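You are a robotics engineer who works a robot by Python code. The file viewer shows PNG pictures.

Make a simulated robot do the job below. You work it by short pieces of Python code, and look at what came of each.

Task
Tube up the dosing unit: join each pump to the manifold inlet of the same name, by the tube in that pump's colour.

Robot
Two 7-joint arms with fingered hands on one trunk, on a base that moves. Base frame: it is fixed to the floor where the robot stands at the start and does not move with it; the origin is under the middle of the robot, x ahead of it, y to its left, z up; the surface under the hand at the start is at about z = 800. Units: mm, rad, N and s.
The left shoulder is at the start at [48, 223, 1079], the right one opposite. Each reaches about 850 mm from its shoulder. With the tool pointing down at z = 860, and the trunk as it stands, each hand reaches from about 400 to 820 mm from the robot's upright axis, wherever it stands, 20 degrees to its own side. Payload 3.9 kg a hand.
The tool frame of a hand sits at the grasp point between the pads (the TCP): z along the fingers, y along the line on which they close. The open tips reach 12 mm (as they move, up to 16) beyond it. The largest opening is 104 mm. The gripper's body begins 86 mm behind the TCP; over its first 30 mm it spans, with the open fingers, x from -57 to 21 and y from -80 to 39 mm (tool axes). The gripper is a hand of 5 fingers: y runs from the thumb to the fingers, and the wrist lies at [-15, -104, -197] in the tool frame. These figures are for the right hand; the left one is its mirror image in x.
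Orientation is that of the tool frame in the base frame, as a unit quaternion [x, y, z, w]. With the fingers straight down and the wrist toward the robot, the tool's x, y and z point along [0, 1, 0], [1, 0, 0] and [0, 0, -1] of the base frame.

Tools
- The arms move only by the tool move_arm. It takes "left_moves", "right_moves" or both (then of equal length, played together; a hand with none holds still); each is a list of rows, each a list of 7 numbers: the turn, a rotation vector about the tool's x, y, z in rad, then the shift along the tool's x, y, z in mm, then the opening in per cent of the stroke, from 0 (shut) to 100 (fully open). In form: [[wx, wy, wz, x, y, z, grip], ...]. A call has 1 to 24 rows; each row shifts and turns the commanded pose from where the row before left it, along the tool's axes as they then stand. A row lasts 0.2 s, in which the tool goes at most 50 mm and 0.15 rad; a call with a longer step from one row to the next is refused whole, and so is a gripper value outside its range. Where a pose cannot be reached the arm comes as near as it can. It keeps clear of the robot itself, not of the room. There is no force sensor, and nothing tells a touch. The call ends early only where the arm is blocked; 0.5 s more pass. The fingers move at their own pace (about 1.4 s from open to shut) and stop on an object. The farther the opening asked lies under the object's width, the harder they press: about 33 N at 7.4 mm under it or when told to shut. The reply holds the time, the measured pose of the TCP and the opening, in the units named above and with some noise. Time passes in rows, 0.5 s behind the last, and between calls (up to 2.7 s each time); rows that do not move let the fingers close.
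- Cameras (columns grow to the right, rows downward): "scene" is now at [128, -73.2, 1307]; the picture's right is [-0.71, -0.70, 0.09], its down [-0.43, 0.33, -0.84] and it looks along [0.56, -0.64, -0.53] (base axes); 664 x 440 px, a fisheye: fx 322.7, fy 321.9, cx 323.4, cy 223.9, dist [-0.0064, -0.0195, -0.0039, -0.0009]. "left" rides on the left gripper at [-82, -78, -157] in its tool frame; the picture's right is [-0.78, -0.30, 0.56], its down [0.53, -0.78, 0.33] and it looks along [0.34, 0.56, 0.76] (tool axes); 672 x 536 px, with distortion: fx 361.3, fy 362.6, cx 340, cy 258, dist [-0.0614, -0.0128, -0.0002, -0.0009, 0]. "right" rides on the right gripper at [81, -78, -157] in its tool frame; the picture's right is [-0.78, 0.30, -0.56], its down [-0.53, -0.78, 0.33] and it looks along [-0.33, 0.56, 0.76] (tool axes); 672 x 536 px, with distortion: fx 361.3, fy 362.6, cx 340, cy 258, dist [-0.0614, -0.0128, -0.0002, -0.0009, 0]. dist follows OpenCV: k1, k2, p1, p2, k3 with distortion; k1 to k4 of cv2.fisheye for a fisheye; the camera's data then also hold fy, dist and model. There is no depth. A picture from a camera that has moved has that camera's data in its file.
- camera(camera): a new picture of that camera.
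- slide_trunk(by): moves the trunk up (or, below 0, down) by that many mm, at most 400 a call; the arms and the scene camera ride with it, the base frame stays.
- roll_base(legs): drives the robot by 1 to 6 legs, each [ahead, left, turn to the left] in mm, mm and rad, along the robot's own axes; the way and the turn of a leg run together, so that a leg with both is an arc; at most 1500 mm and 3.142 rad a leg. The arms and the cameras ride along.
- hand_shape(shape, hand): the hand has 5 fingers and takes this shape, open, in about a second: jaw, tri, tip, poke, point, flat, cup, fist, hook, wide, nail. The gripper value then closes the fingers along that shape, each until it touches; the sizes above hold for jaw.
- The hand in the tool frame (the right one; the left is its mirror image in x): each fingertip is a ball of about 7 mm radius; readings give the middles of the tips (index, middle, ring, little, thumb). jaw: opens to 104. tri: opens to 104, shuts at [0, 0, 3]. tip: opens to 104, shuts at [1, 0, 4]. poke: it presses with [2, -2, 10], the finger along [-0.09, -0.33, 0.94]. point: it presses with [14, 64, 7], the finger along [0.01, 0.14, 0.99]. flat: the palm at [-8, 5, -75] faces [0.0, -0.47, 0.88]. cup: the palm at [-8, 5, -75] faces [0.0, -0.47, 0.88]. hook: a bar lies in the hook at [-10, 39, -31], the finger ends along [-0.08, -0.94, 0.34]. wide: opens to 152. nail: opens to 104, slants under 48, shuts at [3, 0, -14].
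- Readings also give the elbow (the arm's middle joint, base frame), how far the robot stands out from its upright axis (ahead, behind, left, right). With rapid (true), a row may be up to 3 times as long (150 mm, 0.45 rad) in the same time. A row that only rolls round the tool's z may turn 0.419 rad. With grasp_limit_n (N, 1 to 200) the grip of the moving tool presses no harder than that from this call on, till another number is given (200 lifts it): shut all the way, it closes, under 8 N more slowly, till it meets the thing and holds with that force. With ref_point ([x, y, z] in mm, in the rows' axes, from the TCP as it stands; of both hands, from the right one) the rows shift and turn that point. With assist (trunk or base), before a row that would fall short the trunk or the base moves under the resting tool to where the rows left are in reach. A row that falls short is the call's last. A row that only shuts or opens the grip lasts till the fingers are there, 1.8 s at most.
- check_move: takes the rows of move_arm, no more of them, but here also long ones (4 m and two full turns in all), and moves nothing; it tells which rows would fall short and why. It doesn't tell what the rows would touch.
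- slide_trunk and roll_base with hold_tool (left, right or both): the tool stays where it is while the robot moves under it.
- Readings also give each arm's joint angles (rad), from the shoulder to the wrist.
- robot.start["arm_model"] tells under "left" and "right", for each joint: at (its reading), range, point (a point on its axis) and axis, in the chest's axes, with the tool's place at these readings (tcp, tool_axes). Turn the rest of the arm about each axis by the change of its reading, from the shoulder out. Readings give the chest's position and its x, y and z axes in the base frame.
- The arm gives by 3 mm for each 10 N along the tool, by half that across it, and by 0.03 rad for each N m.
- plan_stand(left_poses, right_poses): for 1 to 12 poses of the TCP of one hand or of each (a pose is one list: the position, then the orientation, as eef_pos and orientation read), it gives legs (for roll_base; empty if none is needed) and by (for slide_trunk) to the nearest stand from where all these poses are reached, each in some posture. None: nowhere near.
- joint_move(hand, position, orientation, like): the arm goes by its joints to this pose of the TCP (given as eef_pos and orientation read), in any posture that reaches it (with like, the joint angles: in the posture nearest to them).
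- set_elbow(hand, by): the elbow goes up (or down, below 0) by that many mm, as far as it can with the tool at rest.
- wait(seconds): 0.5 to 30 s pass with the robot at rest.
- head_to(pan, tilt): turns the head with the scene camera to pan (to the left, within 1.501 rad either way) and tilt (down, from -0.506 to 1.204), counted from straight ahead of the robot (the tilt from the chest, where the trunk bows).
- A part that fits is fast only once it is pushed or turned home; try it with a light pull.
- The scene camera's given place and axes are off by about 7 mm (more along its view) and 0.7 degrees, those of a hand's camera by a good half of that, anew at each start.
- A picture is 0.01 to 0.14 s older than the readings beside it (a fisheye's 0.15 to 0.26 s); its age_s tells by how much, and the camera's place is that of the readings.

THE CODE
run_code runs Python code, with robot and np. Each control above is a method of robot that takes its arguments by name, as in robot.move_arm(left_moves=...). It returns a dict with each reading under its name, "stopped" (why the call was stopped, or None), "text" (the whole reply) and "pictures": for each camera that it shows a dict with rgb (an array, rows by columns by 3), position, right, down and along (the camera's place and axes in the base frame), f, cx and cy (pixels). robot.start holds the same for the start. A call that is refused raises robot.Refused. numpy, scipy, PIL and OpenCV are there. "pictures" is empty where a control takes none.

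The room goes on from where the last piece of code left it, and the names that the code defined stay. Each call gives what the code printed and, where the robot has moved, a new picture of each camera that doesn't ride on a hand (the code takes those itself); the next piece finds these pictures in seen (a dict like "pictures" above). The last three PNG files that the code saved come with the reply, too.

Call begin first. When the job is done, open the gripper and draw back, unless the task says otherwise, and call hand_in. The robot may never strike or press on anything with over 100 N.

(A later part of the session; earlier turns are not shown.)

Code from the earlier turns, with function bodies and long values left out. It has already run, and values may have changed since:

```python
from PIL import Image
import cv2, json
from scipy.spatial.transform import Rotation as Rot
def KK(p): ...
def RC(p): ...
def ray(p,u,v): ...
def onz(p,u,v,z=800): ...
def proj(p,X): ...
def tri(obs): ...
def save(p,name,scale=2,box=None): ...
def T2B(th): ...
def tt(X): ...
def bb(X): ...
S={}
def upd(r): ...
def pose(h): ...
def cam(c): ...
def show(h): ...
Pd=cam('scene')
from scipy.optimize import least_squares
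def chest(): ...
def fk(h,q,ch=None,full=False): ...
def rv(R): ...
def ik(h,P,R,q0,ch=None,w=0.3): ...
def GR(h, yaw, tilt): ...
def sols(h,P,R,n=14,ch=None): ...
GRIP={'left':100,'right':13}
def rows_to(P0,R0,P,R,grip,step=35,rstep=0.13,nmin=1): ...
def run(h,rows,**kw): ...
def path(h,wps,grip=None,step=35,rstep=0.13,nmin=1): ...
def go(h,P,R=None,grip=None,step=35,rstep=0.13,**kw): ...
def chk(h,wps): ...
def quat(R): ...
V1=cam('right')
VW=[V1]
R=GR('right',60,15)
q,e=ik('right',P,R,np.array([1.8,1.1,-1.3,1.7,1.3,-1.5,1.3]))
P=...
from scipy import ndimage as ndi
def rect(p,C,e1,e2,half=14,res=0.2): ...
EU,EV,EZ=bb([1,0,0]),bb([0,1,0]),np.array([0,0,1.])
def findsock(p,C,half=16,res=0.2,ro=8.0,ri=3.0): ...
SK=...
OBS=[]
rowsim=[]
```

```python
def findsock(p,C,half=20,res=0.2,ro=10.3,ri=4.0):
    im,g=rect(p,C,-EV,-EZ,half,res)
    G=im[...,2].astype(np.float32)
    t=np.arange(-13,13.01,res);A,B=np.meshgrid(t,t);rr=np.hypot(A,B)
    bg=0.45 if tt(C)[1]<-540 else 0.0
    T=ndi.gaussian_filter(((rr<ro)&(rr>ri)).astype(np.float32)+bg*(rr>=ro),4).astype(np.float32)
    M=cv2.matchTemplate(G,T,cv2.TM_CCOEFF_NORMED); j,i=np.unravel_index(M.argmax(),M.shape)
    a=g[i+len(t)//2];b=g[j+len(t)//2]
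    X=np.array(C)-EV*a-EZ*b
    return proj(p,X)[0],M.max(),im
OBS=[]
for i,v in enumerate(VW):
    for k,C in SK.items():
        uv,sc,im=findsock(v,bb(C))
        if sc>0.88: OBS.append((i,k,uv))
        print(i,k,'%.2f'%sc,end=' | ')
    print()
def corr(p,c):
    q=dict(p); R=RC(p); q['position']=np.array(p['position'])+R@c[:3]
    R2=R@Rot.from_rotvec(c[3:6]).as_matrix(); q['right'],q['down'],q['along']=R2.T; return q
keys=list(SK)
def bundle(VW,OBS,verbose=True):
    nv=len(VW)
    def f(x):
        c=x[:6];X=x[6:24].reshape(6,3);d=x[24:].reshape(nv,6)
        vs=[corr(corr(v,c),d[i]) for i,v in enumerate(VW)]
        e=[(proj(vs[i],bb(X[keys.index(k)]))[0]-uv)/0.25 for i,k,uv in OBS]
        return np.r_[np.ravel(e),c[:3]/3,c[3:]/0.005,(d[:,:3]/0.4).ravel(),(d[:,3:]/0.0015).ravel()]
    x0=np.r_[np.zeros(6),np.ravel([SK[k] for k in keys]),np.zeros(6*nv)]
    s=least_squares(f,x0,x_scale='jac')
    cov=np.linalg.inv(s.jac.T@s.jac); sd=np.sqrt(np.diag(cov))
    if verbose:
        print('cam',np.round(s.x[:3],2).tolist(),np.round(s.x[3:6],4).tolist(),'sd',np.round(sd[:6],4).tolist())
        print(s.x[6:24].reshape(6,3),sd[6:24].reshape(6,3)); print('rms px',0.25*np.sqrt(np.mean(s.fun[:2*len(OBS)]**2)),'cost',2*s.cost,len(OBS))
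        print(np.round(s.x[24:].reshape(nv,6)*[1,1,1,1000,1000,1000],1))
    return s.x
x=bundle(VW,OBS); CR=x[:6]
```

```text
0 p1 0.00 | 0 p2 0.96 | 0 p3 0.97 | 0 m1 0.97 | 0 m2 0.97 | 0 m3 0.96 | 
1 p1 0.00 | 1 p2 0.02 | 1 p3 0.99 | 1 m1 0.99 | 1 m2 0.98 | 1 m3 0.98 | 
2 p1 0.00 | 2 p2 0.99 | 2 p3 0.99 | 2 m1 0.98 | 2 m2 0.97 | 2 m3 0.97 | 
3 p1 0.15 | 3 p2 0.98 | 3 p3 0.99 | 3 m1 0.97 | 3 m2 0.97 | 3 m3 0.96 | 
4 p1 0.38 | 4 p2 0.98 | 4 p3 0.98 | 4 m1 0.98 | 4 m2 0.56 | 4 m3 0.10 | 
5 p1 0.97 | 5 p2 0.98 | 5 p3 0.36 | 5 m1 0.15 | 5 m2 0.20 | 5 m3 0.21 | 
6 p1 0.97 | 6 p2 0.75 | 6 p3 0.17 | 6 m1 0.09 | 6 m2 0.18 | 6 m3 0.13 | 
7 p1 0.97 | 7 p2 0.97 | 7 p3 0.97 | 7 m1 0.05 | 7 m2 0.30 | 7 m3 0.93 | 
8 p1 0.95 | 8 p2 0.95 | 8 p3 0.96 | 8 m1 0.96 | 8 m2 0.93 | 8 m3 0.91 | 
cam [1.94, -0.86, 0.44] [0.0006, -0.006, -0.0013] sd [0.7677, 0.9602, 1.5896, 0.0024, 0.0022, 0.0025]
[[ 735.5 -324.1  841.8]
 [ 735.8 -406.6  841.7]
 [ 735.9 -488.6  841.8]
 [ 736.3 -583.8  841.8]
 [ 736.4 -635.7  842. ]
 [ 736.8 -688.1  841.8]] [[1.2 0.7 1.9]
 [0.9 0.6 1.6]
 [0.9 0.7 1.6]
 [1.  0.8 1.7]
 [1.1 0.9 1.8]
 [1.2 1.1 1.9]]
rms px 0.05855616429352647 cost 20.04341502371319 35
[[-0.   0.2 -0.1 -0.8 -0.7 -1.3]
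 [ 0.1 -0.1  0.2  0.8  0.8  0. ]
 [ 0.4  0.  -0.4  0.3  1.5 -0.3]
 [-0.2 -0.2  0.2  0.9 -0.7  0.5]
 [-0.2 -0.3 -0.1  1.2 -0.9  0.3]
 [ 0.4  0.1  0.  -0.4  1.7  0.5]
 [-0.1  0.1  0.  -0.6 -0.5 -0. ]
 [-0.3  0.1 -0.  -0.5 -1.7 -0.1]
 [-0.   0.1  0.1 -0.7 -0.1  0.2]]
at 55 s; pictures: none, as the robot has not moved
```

```python
SK={k:x[6+3*i:9+3*i].copy() for i,k in enumerate(keys)}
W=[corr(v,CR) for v in VW]
def t2(obs,s=2):
    X,e=tri([(p,(u+.5)/s-.5,(v+.5)/s-.5) for p,u,v in obs]); return tt(X),np.round(e,1)
print('tray FL',t2([(W[5],337,260),(W[7],317,560),(W[6],603,407),(W[8],144,905)]))
print('tray FR',t2([(W[5],583,422),(W[7],585,496),(W[8],362,628),(W[3],375,892),(W[4],192,398)]))
print('tray NL',t2([(W[5],62,590),(W[7],422,974),(W[6],325,640)]))
print('tray NR',t2([(W[5],420,766),(W[7],725,838),(W[6],565,876),(W[8],702,822)]))
print('yellow BR',t2([(W[1],381,822),(W[2],483,676),(W[4],498,459),(W[8],500,455)]))
print('manif BL',t2([(W[1],418,768),(W[2],503,629),(W[4],552,472),(W[8],527,415)]))
print('yellow TR',t2([(W[1],142,675),(W[2],322,484),(W[4],580,245),(W[7],890,255)]))
print('hub pink',t2([(W[1],185,872),(W[2],356,667),(W[4],429,339),(W[7],781,374),(W[8],456,385)]))
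print('roller pink',t2([(W[1],224,855),(W[2],382,659),(W[4],449,360),(W[7],790,384),(W[8],472,388)]))
print('pin1 tip',t2([(W[6],394,330),(W[7],115,745),(W[5],60,240)]))
print('pin1 base',t2([(W[6],358,275),(W[7],34,757)]))
print('pin2 tip',t2([(W[6],269,402),(W[7],143,917)]))
print('pin2 base',t2([(W[6],228,342),(W[7],58,932)]))
print('screw',t2([(W[6],168,522),(W[7],234,1062)]))
for z in(807,808,809):
  print([tt(onz(W[6],u/2,v/2,z)) for u,v in [(269,402),(228,342),(187,285),(175,267)]])
ims=[]
for C in [(620,-180,808)]:
    im,g=rect(W[6],bb(C),-EV,-EU,50,0.1); ims.append(im)
Image.fromarray(np.hstack(ims)).save('a.png')
```

```text
tray FL (array([ 711.1, -291.5,  837.1]), array([0.6, 1.9, 1.2, 0.7]))
tray FR (array([ 714.1, -406.3,  838. ]), array([0.8, 2.1, 0.7, 3. , 1. ]))
tray NL (array([ 557.9, -298.2,  845.1]), array([1.6, 1.2, 1.6]))
tray NR (array([ 561.8, -409.3,  842.6]), array([1.1, 0.4, 0.9, 0.7]))
yellow BR (array([ 738.5, -530.8,  799.8]), array([1.7, 1.3, 3.1, 3. ]))
manif BL (array([ 739.2, -558.2,  801. ]), array([1.4, 3.5, 4.1, 0.4]))
yellow TR (array([ 739.6, -530. ,  946.8]), array([1.2, 2.2, 1.3, 0.4]))
hub pink (array([ 723.3, -488.8,  899.4]), array([0.6, 0.4, 1. , 0.5, 0.2]))
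roller pink (array([ 723.3, -497.4,  890. ]), array([0.2, 0.8, 0.9, 0.3, 0.1]))
pin1 tip (array([ 667.5, -209.4,  811.5]), array([0.6, 0.4, 0.8]))
pin1 base (array([ 669.6, -182.5,  814.7]), array([0.4, 0.4]))
pin2 tip (array([ 605.1, -212.8,  811.7]), array([0.3, 0.3]))
pin2 base (array([ 607.8, -184.7,  811.6]), array([0., 0.]))
screw (array([ 551.4, -232.5,  809.1]), array([0.6, 0.6]))
[array([ 607., -211.,  807.]), array([ 609.7, -182.9,  807. ]), array([ 611.4, -155.4,  807. ]), array([ 612.2, -146.7,  807. ])]
[array([ 606.6, -211.4,  808. ]), array([ 609.3, -183.3,  808. ]), array([ 611. , -155.9,  808. ]), array([ 611.8, -147.3,  808. ])]
[array([ 606.2, -211.8,  809. ]), array([ 608.9, -183.8,  809. ]), array([ 610.6, -156.5,  809. ]), array([ 611.4, -147.9,  809. ])]
at 55 s; pictures: a.png
```

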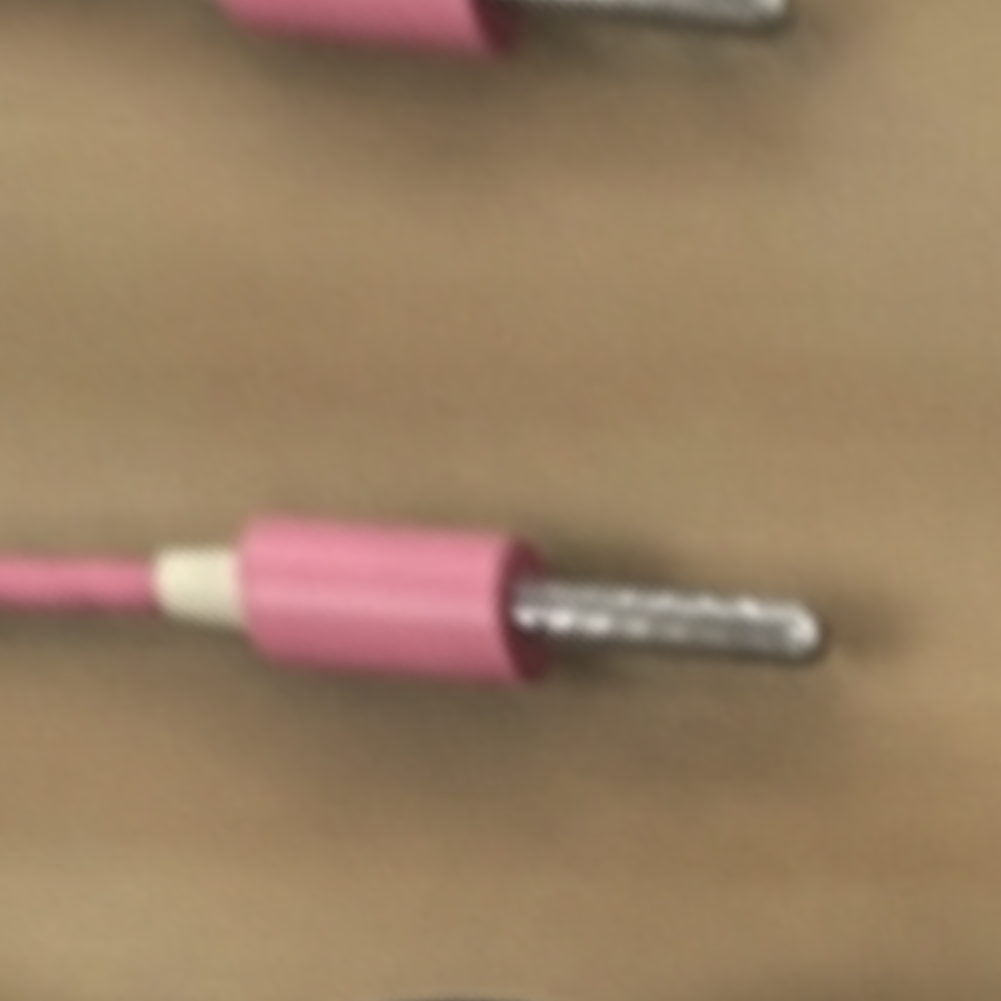

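```python
out=[]
for z in (830,836,842):
    ims=[rect(W[i],bb((640,-352,z)),-EV,-EU,100,0.5)[0][...,0].astype(float)-0.8*rect(W[i],bb((640,-352,z)),-EV,-EU,100,0.5)[0][...,1] for i in (5,7,8)]
    o=np.stack([np.clip(a/np.percentile(a,98)*230,0,255) for a in ims],-1).astype(np.uint8); out.append(o)
Image.fromarray(np.hstack(out)).save('a.png')
Image.fromarray(np.vstack([np.hstack([rect(W[i],bb((640,-352,838)),-EV,-EU,100,0.4)[0] for i in pr]) for pr in((4,5,6),(7,8,3))])).save('b.png')
```

```text
at 55 s; pictures: a.png, b.png
```

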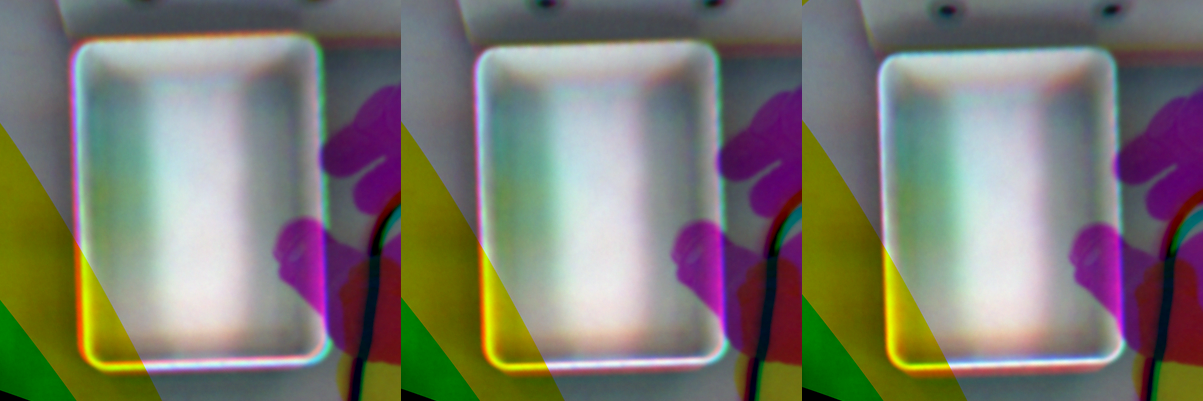

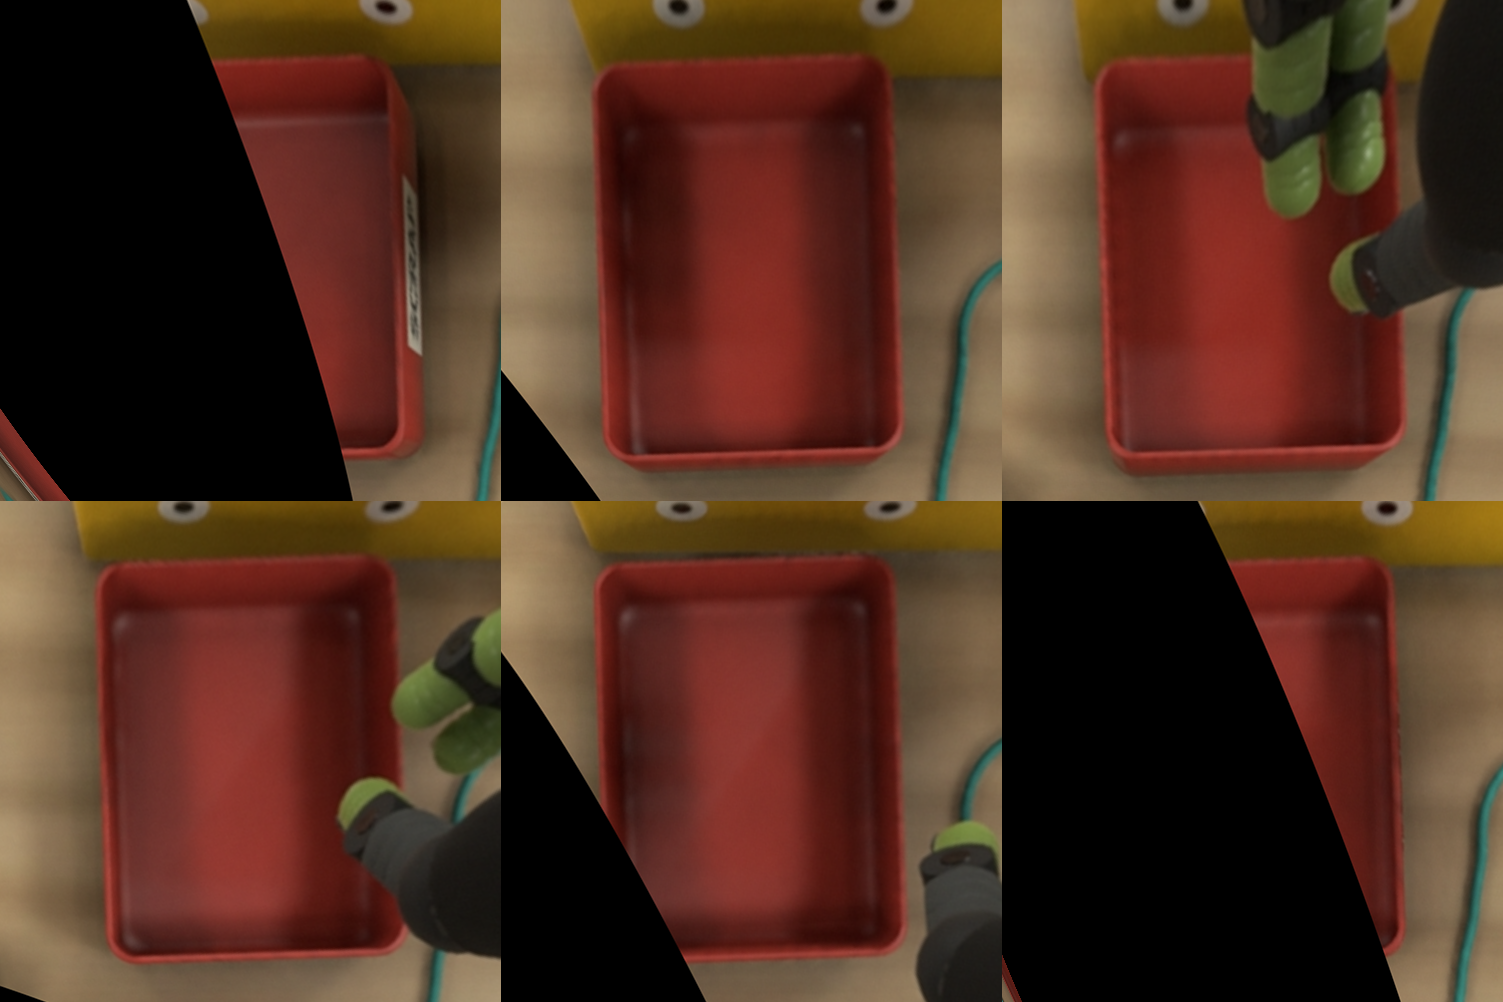

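```python
def camr():
    return corr(cam('right'),CR)
def mark(p,pts,name,scale=2,box=None):
    im=Image.fromarray(p['rgb']); ox=oy=0
    if box: im=im.crop(box); ox,oy=box[:2]
    a=np.array(im.resize((int(im.width*scale),int(im.height*scale)),Image.BICUBIC))
    if len(pts):
      for u,v in proj(p,pts):
        cv2.drawMarker(a,(int(round((u-ox+.5)*scale-.5)),int(round((v-oy+.5)*scale-.5))),(0,0,255),cv2.MARKER_CROSS,10,1)
    if name: Image.fromarray(a).save(name)
    return a
go('right',bb([570,-380,930]),GR('right',50,10),grip=34)
go('right',bb([558,-353,880]),GR('right',92,0)); show('right')
print(S['right_fingertips'])
v=camr(); mark(v,bb([[558,-353,841],[558,-310,841],[559,-395,841]]),'a.png')
```

```text
right pos(t) [ 558.  -353.6  878.8] axes(t) [[-0.029, 1.0, 0.005], [1.0, 0.029, -0.004], [-0.004, 0.005, -1.0]] w 34.1 q [1.763, 0.623, -1.641, 1.827, 0.997, -1.295, 1.278] elbow [ 324.4 -645.2 1094.1]
[[9.3, 24.9, 3.8], [-8.8, 25.0, 4.0], [-25.6, -6.8, -55.1], [-36.6, -8.6, -61.8], [0.1, -25.4, 2.7]]
at 58 s; pictures: scene, a.png
```

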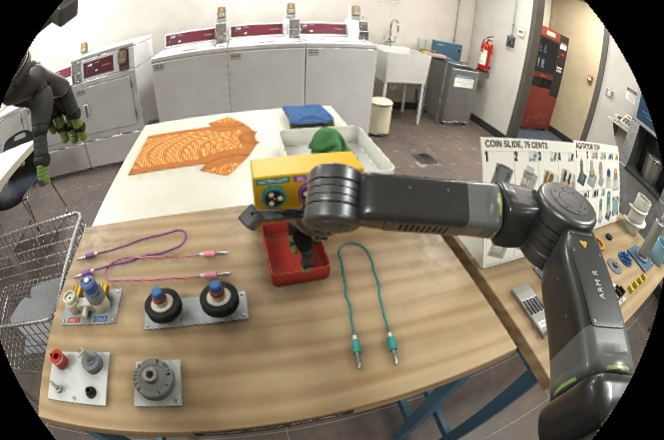

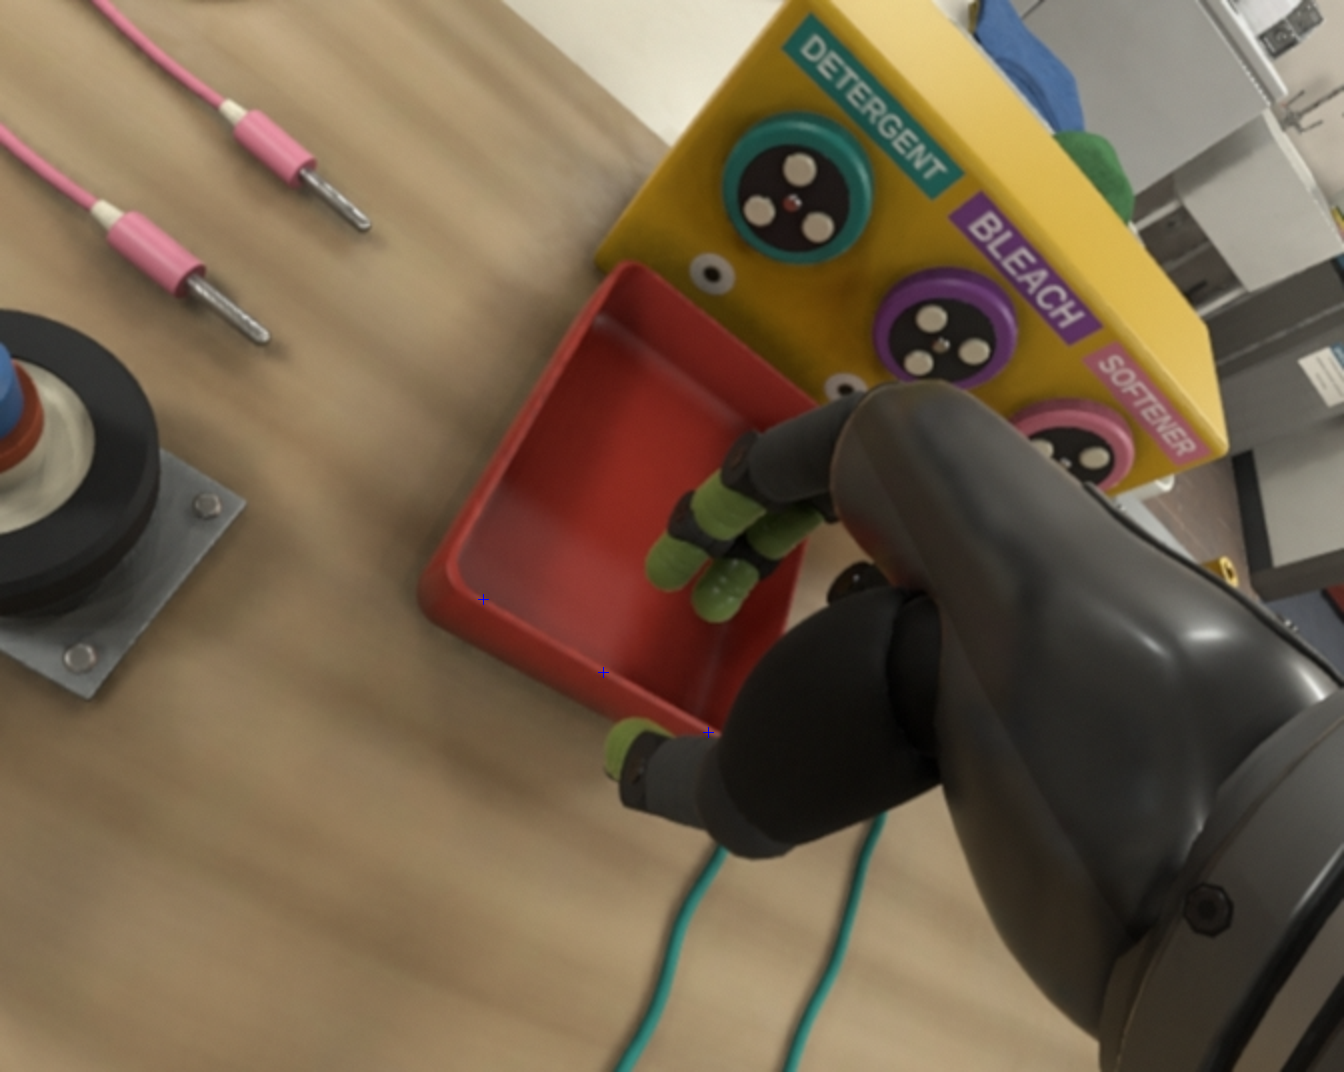

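```python
def grip(h,g,lim=None):
    GRIP[h]=g; kw={} if lim is None else dict(grasp_limit_n=lim)
    r=upd(robot.move_arm(**{h+'_moves':[[0,0,0,0,0,0,g]]},**kw)); print('width',S[h+'_grip_width'],S[h+'_fingertips']); return r
def nudge(h,d,step=10,**kw):
    # shift by d (table frame), relative to the commanded pose
    p,R=pose(h); d=bb(np.array(d,float)); n=int(max(1,np.ceil(np.linalg.norm(d)/step)))
    return run(h,[[0,0,0,*map(float,R.T@d/n),float(GRIP[h])]]*n,**kw)
VT0=v
go('right',bb([557.5,-353,830]),GR('right',92,0),step=15); show('right')
grip('right',0,10)
nudge('right',[-10,0,0],step=5); show('right')
v=camr(); mark(v,bb([[558,-353,841],[558,-310,841],[559,-395,841],[715,-350,841]]),'a.png')
```

```text
right pos(t) [ 556.2 -352.6  829.9] axes(t) [[-0.035, 0.999, 0.004], [0.999, 0.035, 0.005], [0.005, 0.004, -1.0]] w 34.1 q [1.665, 0.62, -1.676, 1.827, 0.876, -1.239, 1.323] elbow [ 326.3 -647.2 1066.5]
width 0.0 [[9.7, 6.9, 4.4], [-9.5, 6.6, 3.7], [-24.9, -6.6, -57.1], [-37.3, -7.8, -63.7], [0.0, -6.1, 3.2]]
right pos(t) [ 546.7 -352.1  830.3] axes(t) [[-0.035, 0.999, 0.002], [0.999, 0.035, 0.004], [0.004, 0.002, -1.0]] w 0.0 q [1.663, 0.632, -1.674, 1.868, 0.864, -1.26, 1.346] elbow [ 325.6 -650.7 1061.1]
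at 62 s; pictures: scene, a.png
```

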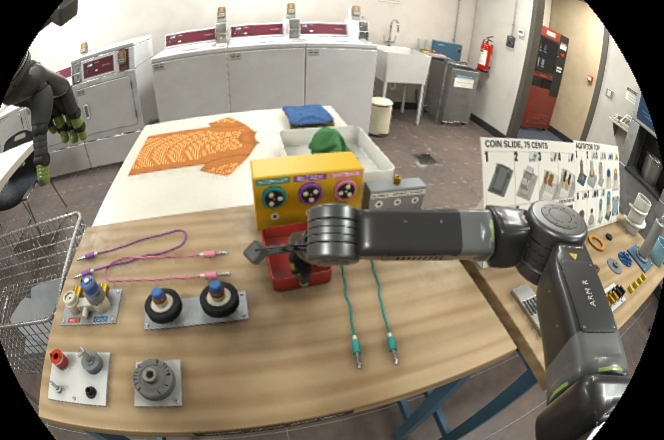

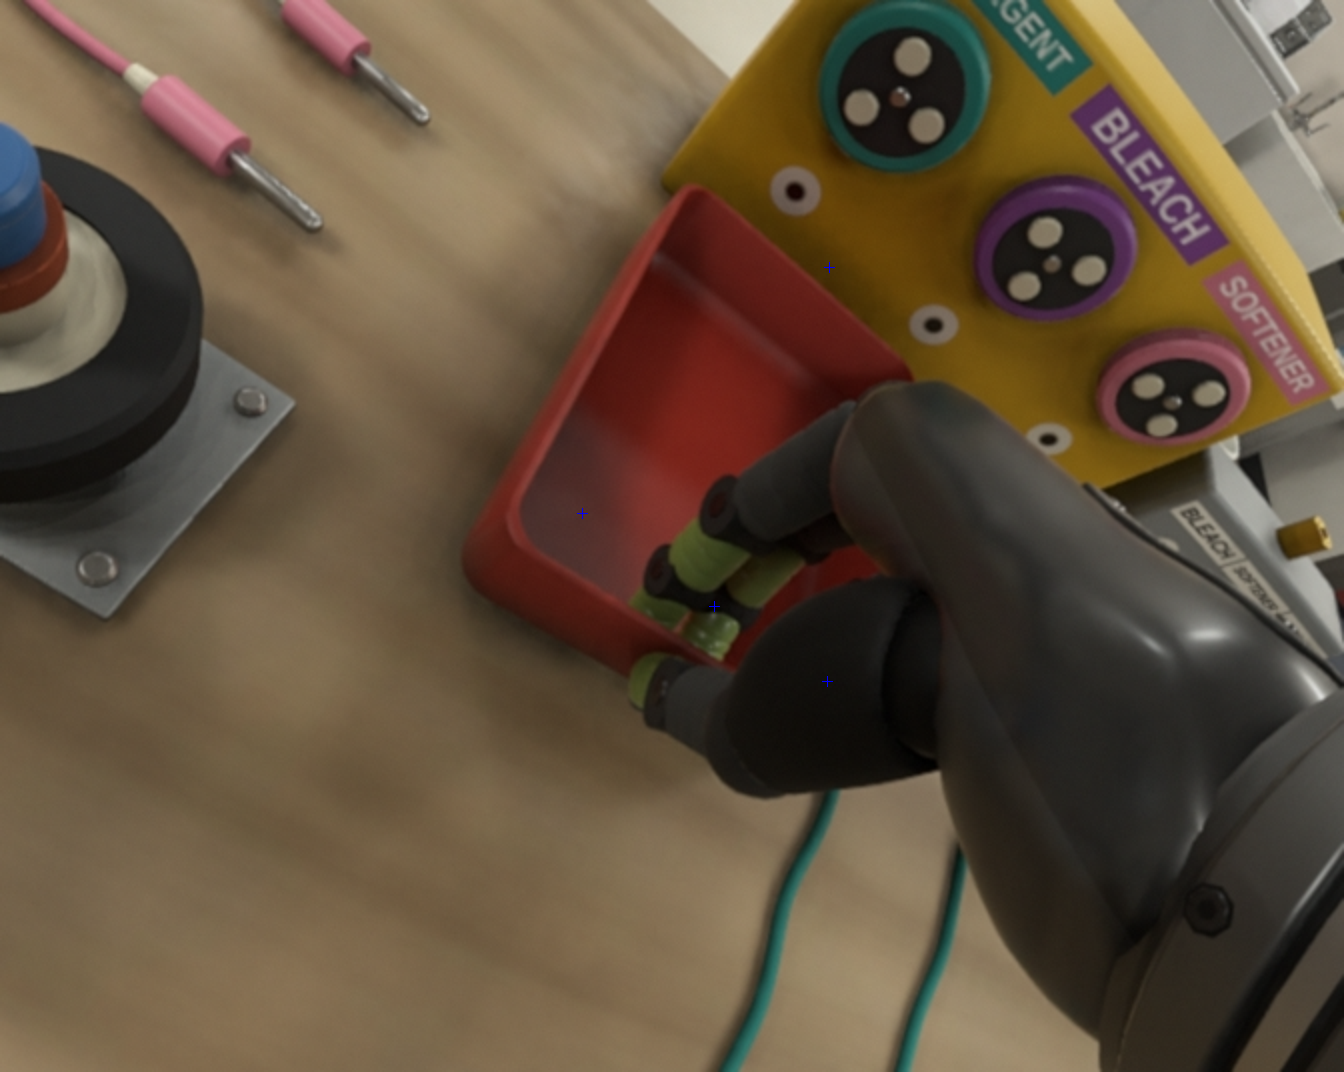

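```python
nudge('right',[-80,20,0],step=8); show('right')
grip('right',34)
nudge('right',[0,0,70],step=20)
go('right',bb([490,-420,930]),GR('right',92,0)); show('right')
v=camr(); save(v,'a.png')
Image.fromarray(rect(v,bb((560,-352,841)),-EV,-EU,150,0.4)[0]).save('b.png')
```

```text
right pos(t) [ 465.8 -333.1  830.2] axes(t) [[-0.035, 0.999, 0.001], [0.999, 0.035, 0.006], [0.006, 0.001, -1.0]] w 0.0 q [1.66, 0.634, -1.703, 2.135, 0.799, -1.419, 1.566] elbow [ 320.1 -647.9 1063.9]
width 34.3 [[7.8, 23.9, 3.9], [-9.0, 25.0, 4.0], [-25.1, -6.8, -54.6], [-35.7, -7.3, -61.7], [-0.2, -26.5, 3.4]]
right pos(t) [ 489.9 -420.8  931.3] axes(t) [[-0.036, 0.999, 0.002], [0.999, 0.036, 0.001], [0.001, 0.002, -1.0]] w 34.3 q [1.873, 0.904, -1.573, 2.129, 1.117, -1.388, 1.232] elbow [ 264.9 -716.8 1109.5]
at 69 s; pictures: scene, a.png, b.png
```

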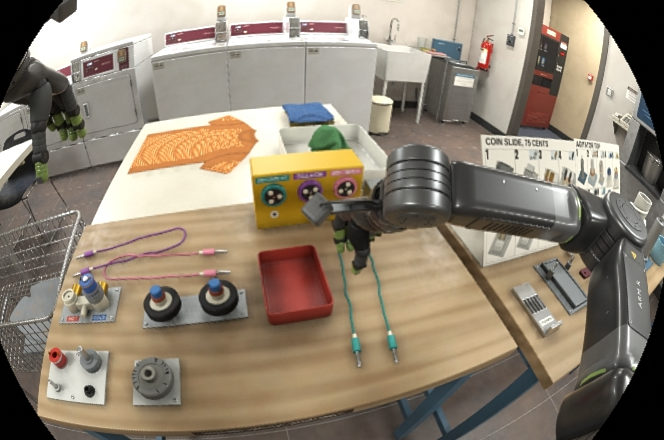

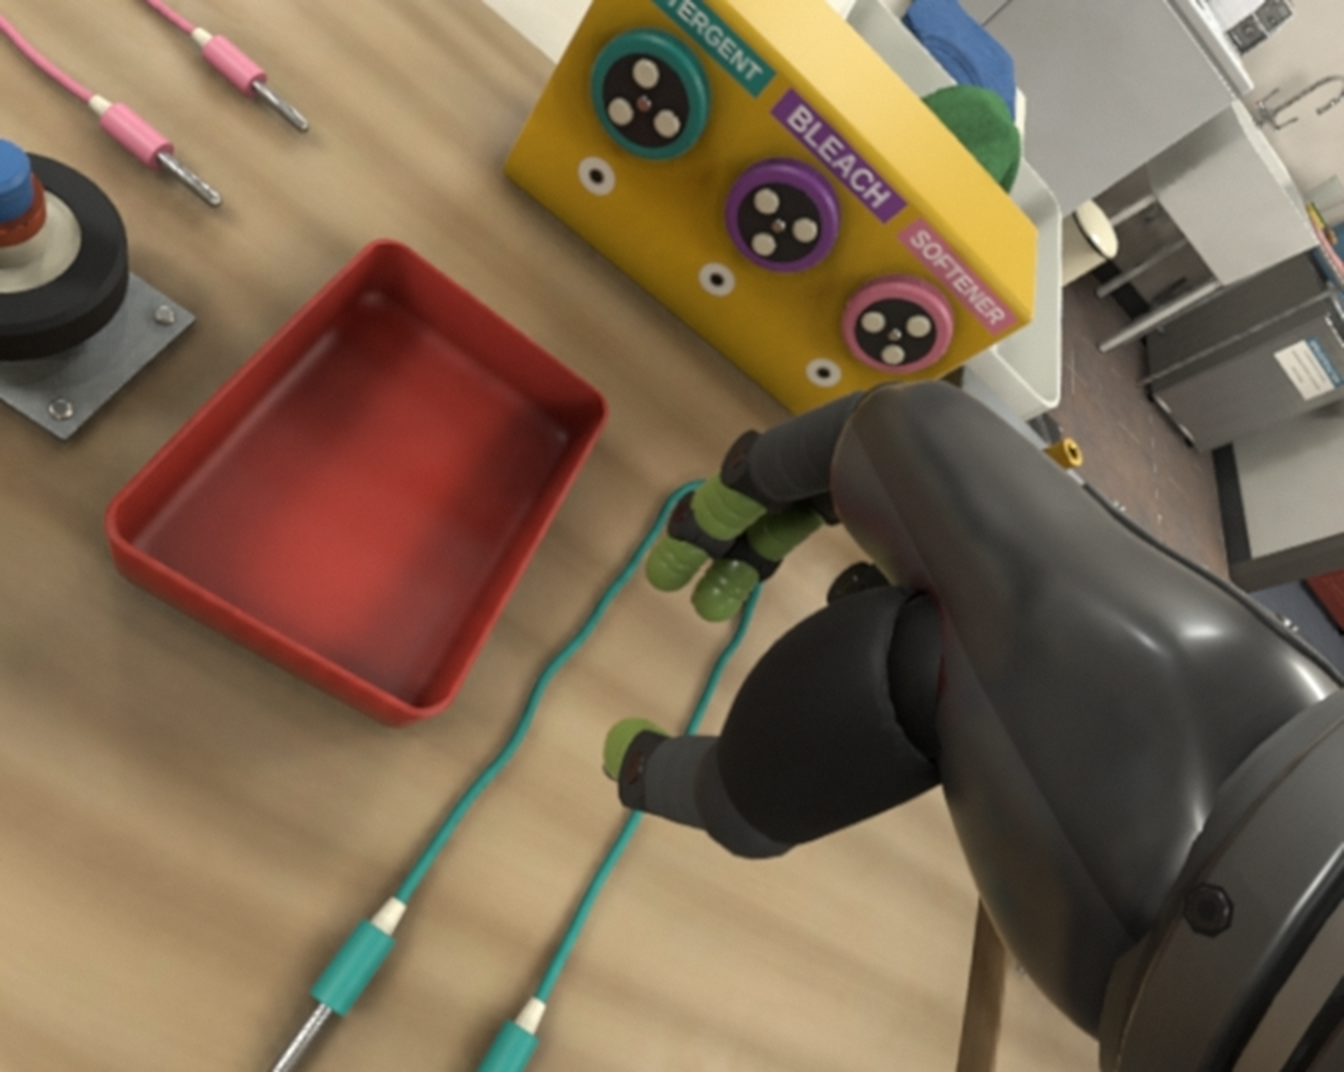

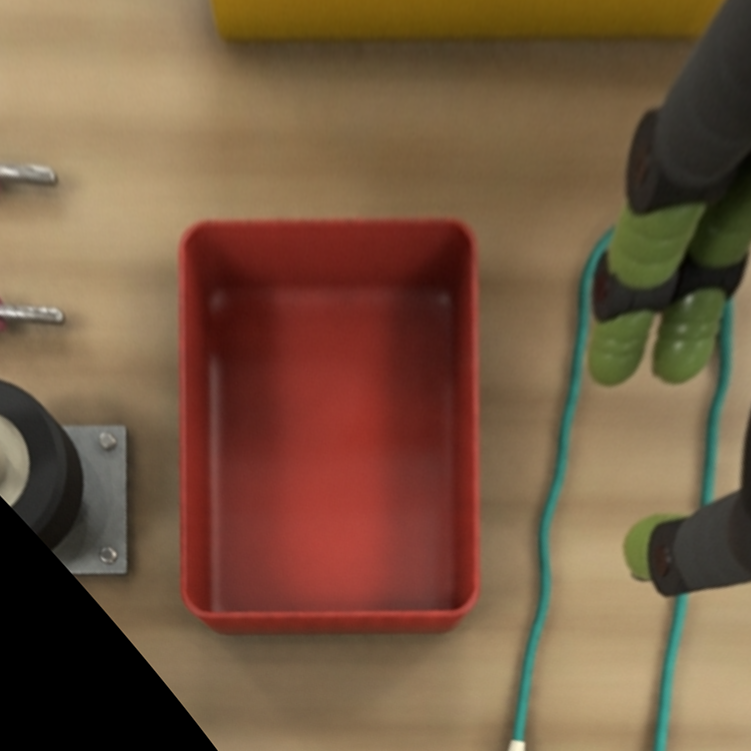

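```python
VT1=v
upd(robot.hand_shape(shape='tip',hand='right')); grip('right',36)
GV=[]
for P,yaw,tilt in [((400,-500,900),110,0),((420,-500,890),150,15),((400,-476,870),180,25)]:
    go('right',bb(P),GR('right',yaw,tilt)); show('right')
    upd(robot.wait(seconds=0.5)); GV.append(camr())
Image.fromarray(np.hstack([rect(v,bb((400,-445,808)),-EV,-EU,60,0.25)[0] for v in GV])).save('b.png')
save(GV[-1],'a.png')
```

```text
width 35.7 [[-0.1, 26.6, 3.4], [-9.0, -3.7, -45.9], [-25.1, -6.8, -54.6], [-36.0, -9.6, -62.5], [-0.6, -27.3, 3.4]]
right pos(t) [ 400.7 -499.2  898.3] axes(t) [[-0.343, 0.939, 0.001], [0.939, 0.343, 0.001], [0.001, 0.002, -1.0]] w 35.3 q [1.789, 1.398, -1.562, 2.389, 1.23, -1.114, 0.73] elbow [ 123.6 -794.  1079.8]
right pos(t) [ 420.9 -501.4  890.8] axes(t) [[-0.835, 0.482, 0.265], [0.499, 0.866, -0.002], [-0.23, 0.131, -0.964]] w 35.3 q [1.724, 1.272, -1.574, 1.878, 2.101, -1.11, -0.476] elbow [ 161.8 -779.4 1075. ]
right pos(t) [ 397.8 -476.3  869. ] axes(t) [[-0.907, 0.001, 0.421], [0.0, 1.0, -0.001], [-0.421, -0.001, -0.907]] w 35.3 q [1.627, 1.018, -1.55, 1.644, 2.283, -1.456, -0.86] elbow [ 238.  -737.1 1059.2]
at 77 s; pictures: scene, b.png, a.png
```

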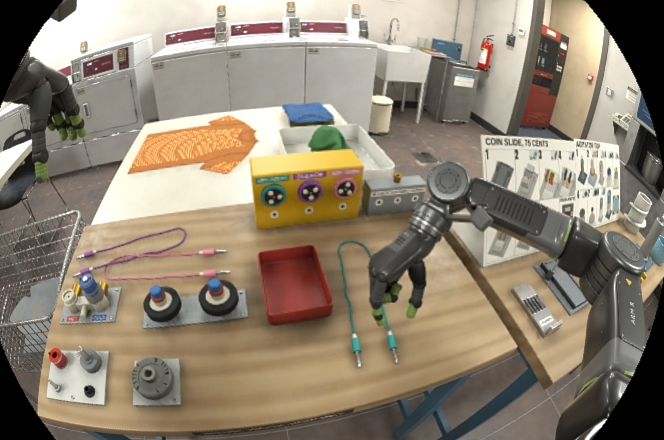

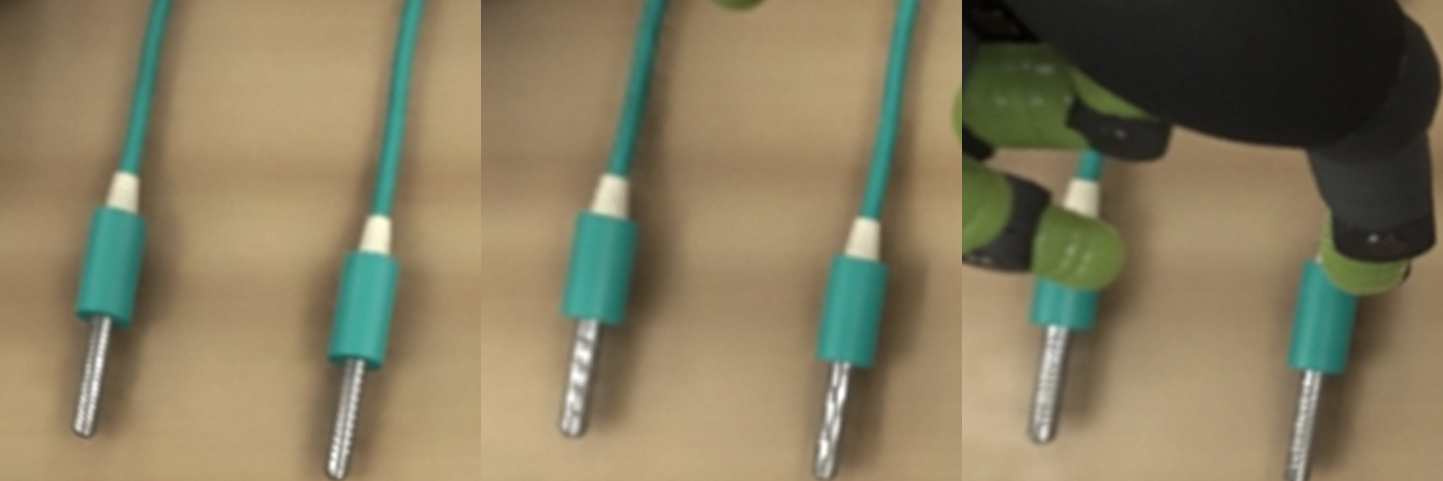

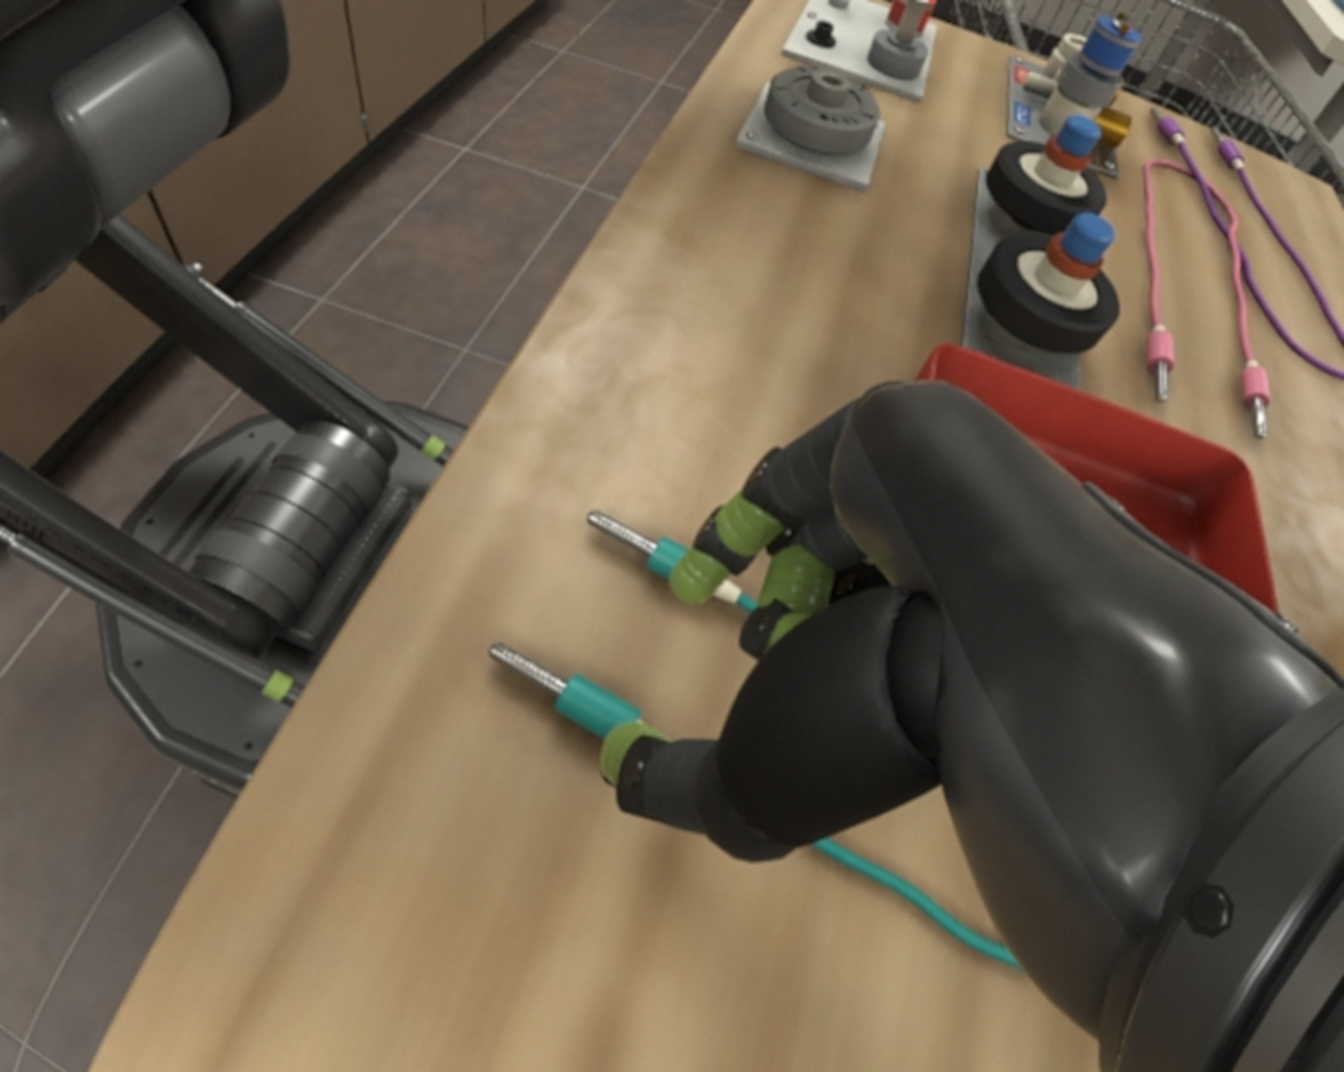

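```python
def perp(d):
    a=np.cross(d,[0,0,1.]); a/=np.linalg.norm(a); return a,np.cross(a,d)
def circ(C,d,r,n=40):
    a,b=perp(d); t=np.linspace(0,2*np.pi,n,endpoint=False)[:,None]; return C+r*(np.cos(t)*a+np.sin(t)*b)
def sph(p,C,r):
    d=C-p['position']; d=d/np.linalg.norm(d); return circ(C,d,r)
LB,LP,RB,RP=26.,30.,7.,3.
def hull(uv): return cv2.convexHull(uv.astype(np.float32))[:,0]
def plugpolys(p,C,d):
    return [hull(proj(p,np.r_[circ(C,d,RB),circ(C-LB*d,d,RB)])),
            hull(proj(p,np.r_[circ(C,d,RP),sph(p,C+(LP-RP)*d,RP)]))]
def overlay(p,polys,ctr,half=60,scale=8,name=None,pts=()):
    x0,y0=int(ctr[0]-half),int(ctr[1]-half)
    a=np.array(Image.fromarray(p['rgb']).crop((x0,y0,x0+2*half,y0+2*half)).resize((2*half*scale,2*half*scale),Image.BICUBIC))
    for pl in polys:
        q=((pl-[x0,y0]+.5)*scale-.5); cv2.polylines(a,[np.round(q*16).astype(np.int32)],True,(255,255,0),1,cv2.LINE_AA,4)
    for u in pts:
        q=((np.array(u)-[x0,y0]+.5)*scale-.5); cv2.drawMarker(a,(int(q[0]),int(q[1])),(0,0,255),cv2.MARKER_CROSS,14,1)
    if name: Image.fromarray(a).save(name)
    print('crop origin',x0,y0,'scale',scale)
    return a
def toolof(p,h='right'):
    return np.array(p['S'][h+'_eef_pos']),Rot.from_quat(p['S'][h+'_orientation']).as_matrix()
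# nominal mount in the tool frame, averaged over views
ms=[];Rs=[]
for v in W+GV:
    P,R=toolof(v); ms.append(R.T@(v['position']-P)); Rs.append(R.T@RC(v))
print(np.mean(ms,0),np.std(ms,0)); MP=np.mean(ms,0); MR=Rot.from_matrix(Rs).mean().as_matrix()
print(np.std([rv(MR.T@r) for r in Rs],0)*1000)
def toolcam(p):
    q=dict(p); q['position']=MP.copy(); q['right'],q['down'],q['along']=MR.T; return q
tips=np.mean([v['S']['right_fingertips'] for v in GV],0); print(tips)
v=toolcam(GV[1])
a=overlay(v,[proj(v,sph(v,tips[i],7)) for i in(0,4)],(330,330),70,6)
tips2=np.mean([v['S']['right_fingertips'] for v in W],0); print(tips2)
v=toolcam(W[1])
b=overlay(v,[proj(v,sph(v,tips2[i],7)) for i in(0,1,4)],(330,330),70,6)
Image.fromarray(np.hstack([a,b])).save('a.png')
```

```text
[  80.1  -76.7 -158.7] [1.1 1.  1.1]
[1.2 1.2 1.4]
[[ -0.1  26.6   3.4]
 [ -9.   -3.7 -45.9]
 [-25.1  -6.8 -54.6]
 [-36.   -9.6 -62.5]
 [ -0.6 -27.3   3.4]]
crop origin 260 260 scale 6
[[  8.6  13.4   4.7]
 [ -8.6  14.6   3.8]
 [-25.6  -6.8 -55.1]
 [-36.6  -8.6 -61.8]
 [ -0.3 -15.4   3. ]]
crop origin 260 260 scale 6
at 77 s; pictures: a.png
```

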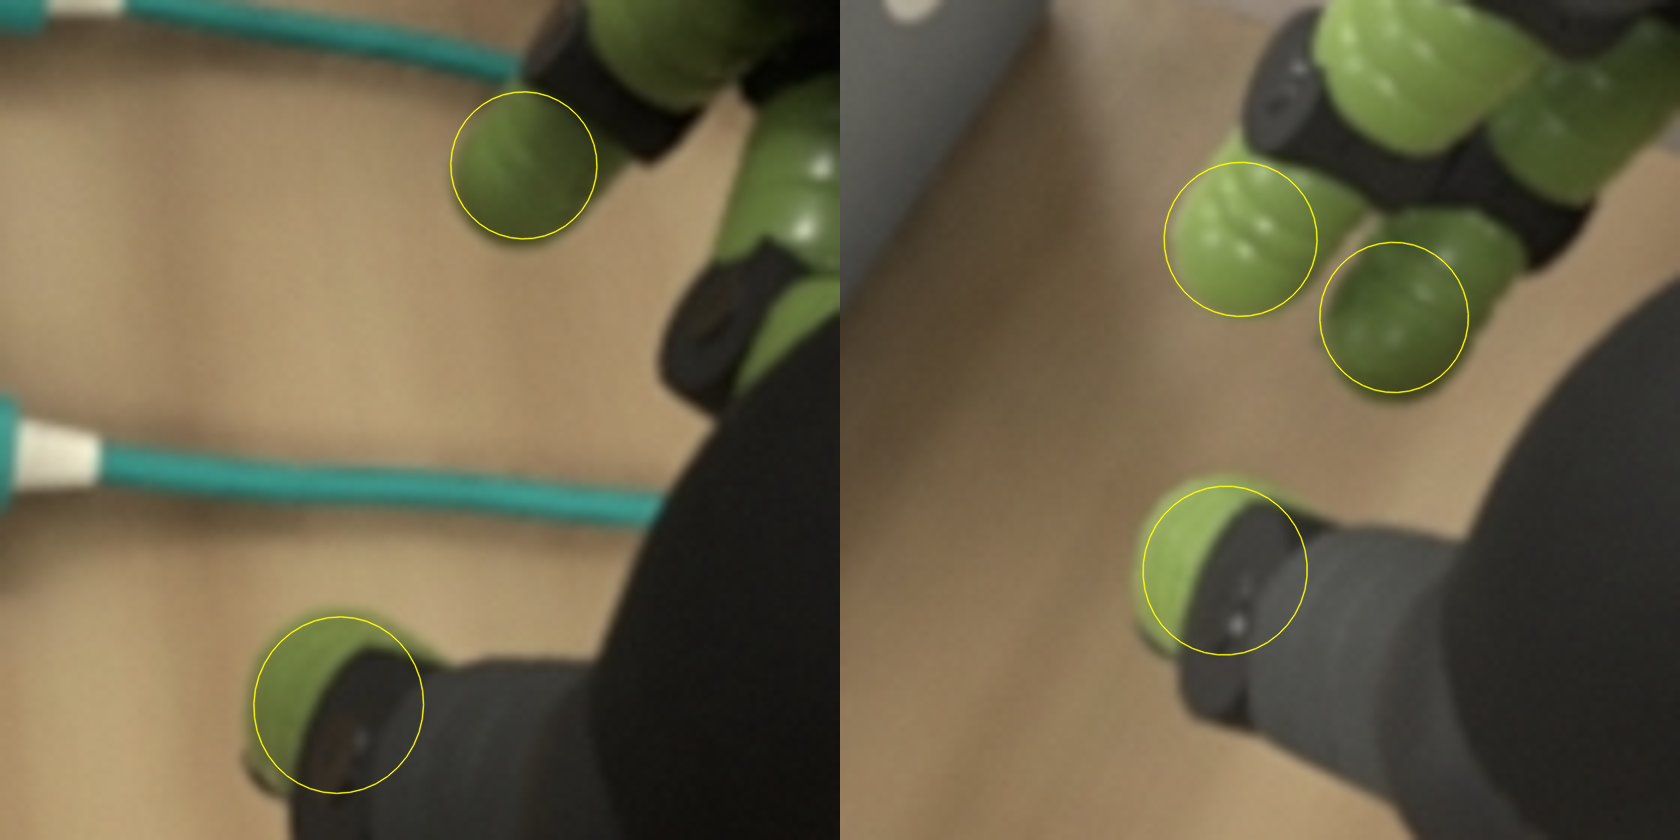

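```python
def softmask(rgb,col):
    f=rgb.astype(np.float32); R,G,B=f[...,0],f[...,1],f[...,2]; s=R+G+B+30
    if col=='teal': m=(B-R)/s; lo,hi=-0.12,0.2
    if col=='pink': m=(R+0.9*B-1.9*G)/s; lo,hi=0.0,0.2
    if col=='purple': m=(B-G)/s; lo,hi=-0.09,0.2
    return m
def samp(m,uv): return ndi.map_coordinates(m,[uv[...,1],uv[...,0]],order=1,mode='nearest')
def resample(pl,ds=1.5):
    pl=np.r_[pl,pl[:1]]; L=np.r_[0,np.cumsum(np.linalg.norm(np.diff(pl,axis=0),axis=1))]; s=np.arange(0,L[-1],ds)
    q=np.c_[np.interp(s,L,pl[:,0]),np.interp(s,L,pl[:,1])]
    t=np.roll(q,-1,0)-np.roll(q,1,0); n=np.c_[t[:,1],-t[:,0]]; n/=np.linalg.norm(n,axis=1)[:,None]
    if np.mean(np.sum(n*(q-q.mean(0)),1))<0: n=-n
    return q,n
def sd(pl,pts):
    c=pl.astype(np.float32).reshape(-1,1,2); return np.array([-cv2.pointPolygonTest(c,(float(a),float(b)),True) for a,b in pts])
def fingermask(rgb):
    f=rgb.astype(np.float32); R,G,B=f[...,0],f[...,1],f[...,2]
    m=((G>R+4)&(G>B+22)&(R>B+8))|(f.max(-1)<48)
    return ndi.binary_dilation(ndi.binary_opening(m,iterations=1),iterations=2)
def edgepts(p,C,d,col,rng=4):
    m=softmask(p['rgb'],col); fm=fingermask(p['rgb']).astype(np.float32)
    body,pin=plugpolys(p,C,d); q,n=resample(body); t=np.arange(-rng,rng+.01,0.25)
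    uv=q[:,None]+t[None,:,None]*n[:,None]
    lin=np.stack([samp(p['rgb'][...,k].astype(np.float32),uv) for k in range(3)],-1)
    out=[]
    pr=samp(m,uv); far=sd(pin,q)>2.5
    sl=hull(proj(p,np.r_[circ(C-LB*d,d,4.2),circ(C-(LB+10)*d,d,3)])); far&=sd(sl,q)>1.5
    for i in range(len(q)):
        if not far[i] or samp(fm,uv[i]).max()>0.3: continue
        g=-ndi.gaussian_filter1d(pr[i],3,order=1); j=g.argmax()
        if j<3 or j>len(t)-4 or g[j]<0.008: continue
        out.append(uv[i,j])
    return np.array(out).reshape(-1,2)
def dvec(yaw,pitch=0):
    a=np.radians(yaw);b=np.radians(pitch); return bb([np.cos(a)*np.cos(b),np.sin(a)*np.cos(b),np.sin(b)])
def fitplug(views,C0,yaw,col,z=None,pitch=0,tips=None):
    x=np.array([*C0,yaw],float)
    for rng in (8,5,3,3):
        E=[edgepts(p,bb(x[:3]),dvec(x[3],pitch),col,rng) for p in views]
        def f(y):
            r=[sd(plugpolys(p,bb(y[:3]),dvec(y[3],pitch))[0],e) for p,e in zip(views,E) if len(e)]
            if z is not None: r.append([(y[2]-z)*20])
            if tips:
                for p,t in zip(views,tips):
                    if t is not None: r.append(3*(proj(p,bb(y[:3])+(LP-RP)*dvec(y[3],pitch))[0]-t))
            return np.concatenate(r)
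        s=least_squares(lambda dx:f(x+dx-1),np.ones(4),loss='soft_l1',f_scale=0.4,diff_step=0.03); x=x+s.x-1
    print('fit',x,'n',[len(e) for e in E],'rms %.2f mean %.2f'%(np.sqrt(np.mean(s.fun**2)),np.mean(s.fun)))
    return x
xb=fitplug(GV,(369,-474,808),173,'teal'); xa=fitplug(GV,(380,-411,808),173,'teal')
Image.fromarray(np.hstack([overlay(v,plugpolys(v,bb(xb[:3]),dvec(xb[3])),proj(v,bb(xb[:3]))[0],55,5) for v in GV])).save('a.png')
```

```text
fit [ 369.8 -473.6  804.4  169.1] n [61, 57, 44] rms 0.98 mean 0.05
fit [ 381.6 -409.6  802.2  170.2] n [61, 51, 9] rms 0.66 mean -0.07
crop origin 154 299 scale 5
crop origin 169 276 scale 5
crop origin 229 293 scale 5
at 77 s; pictures: a.png
```

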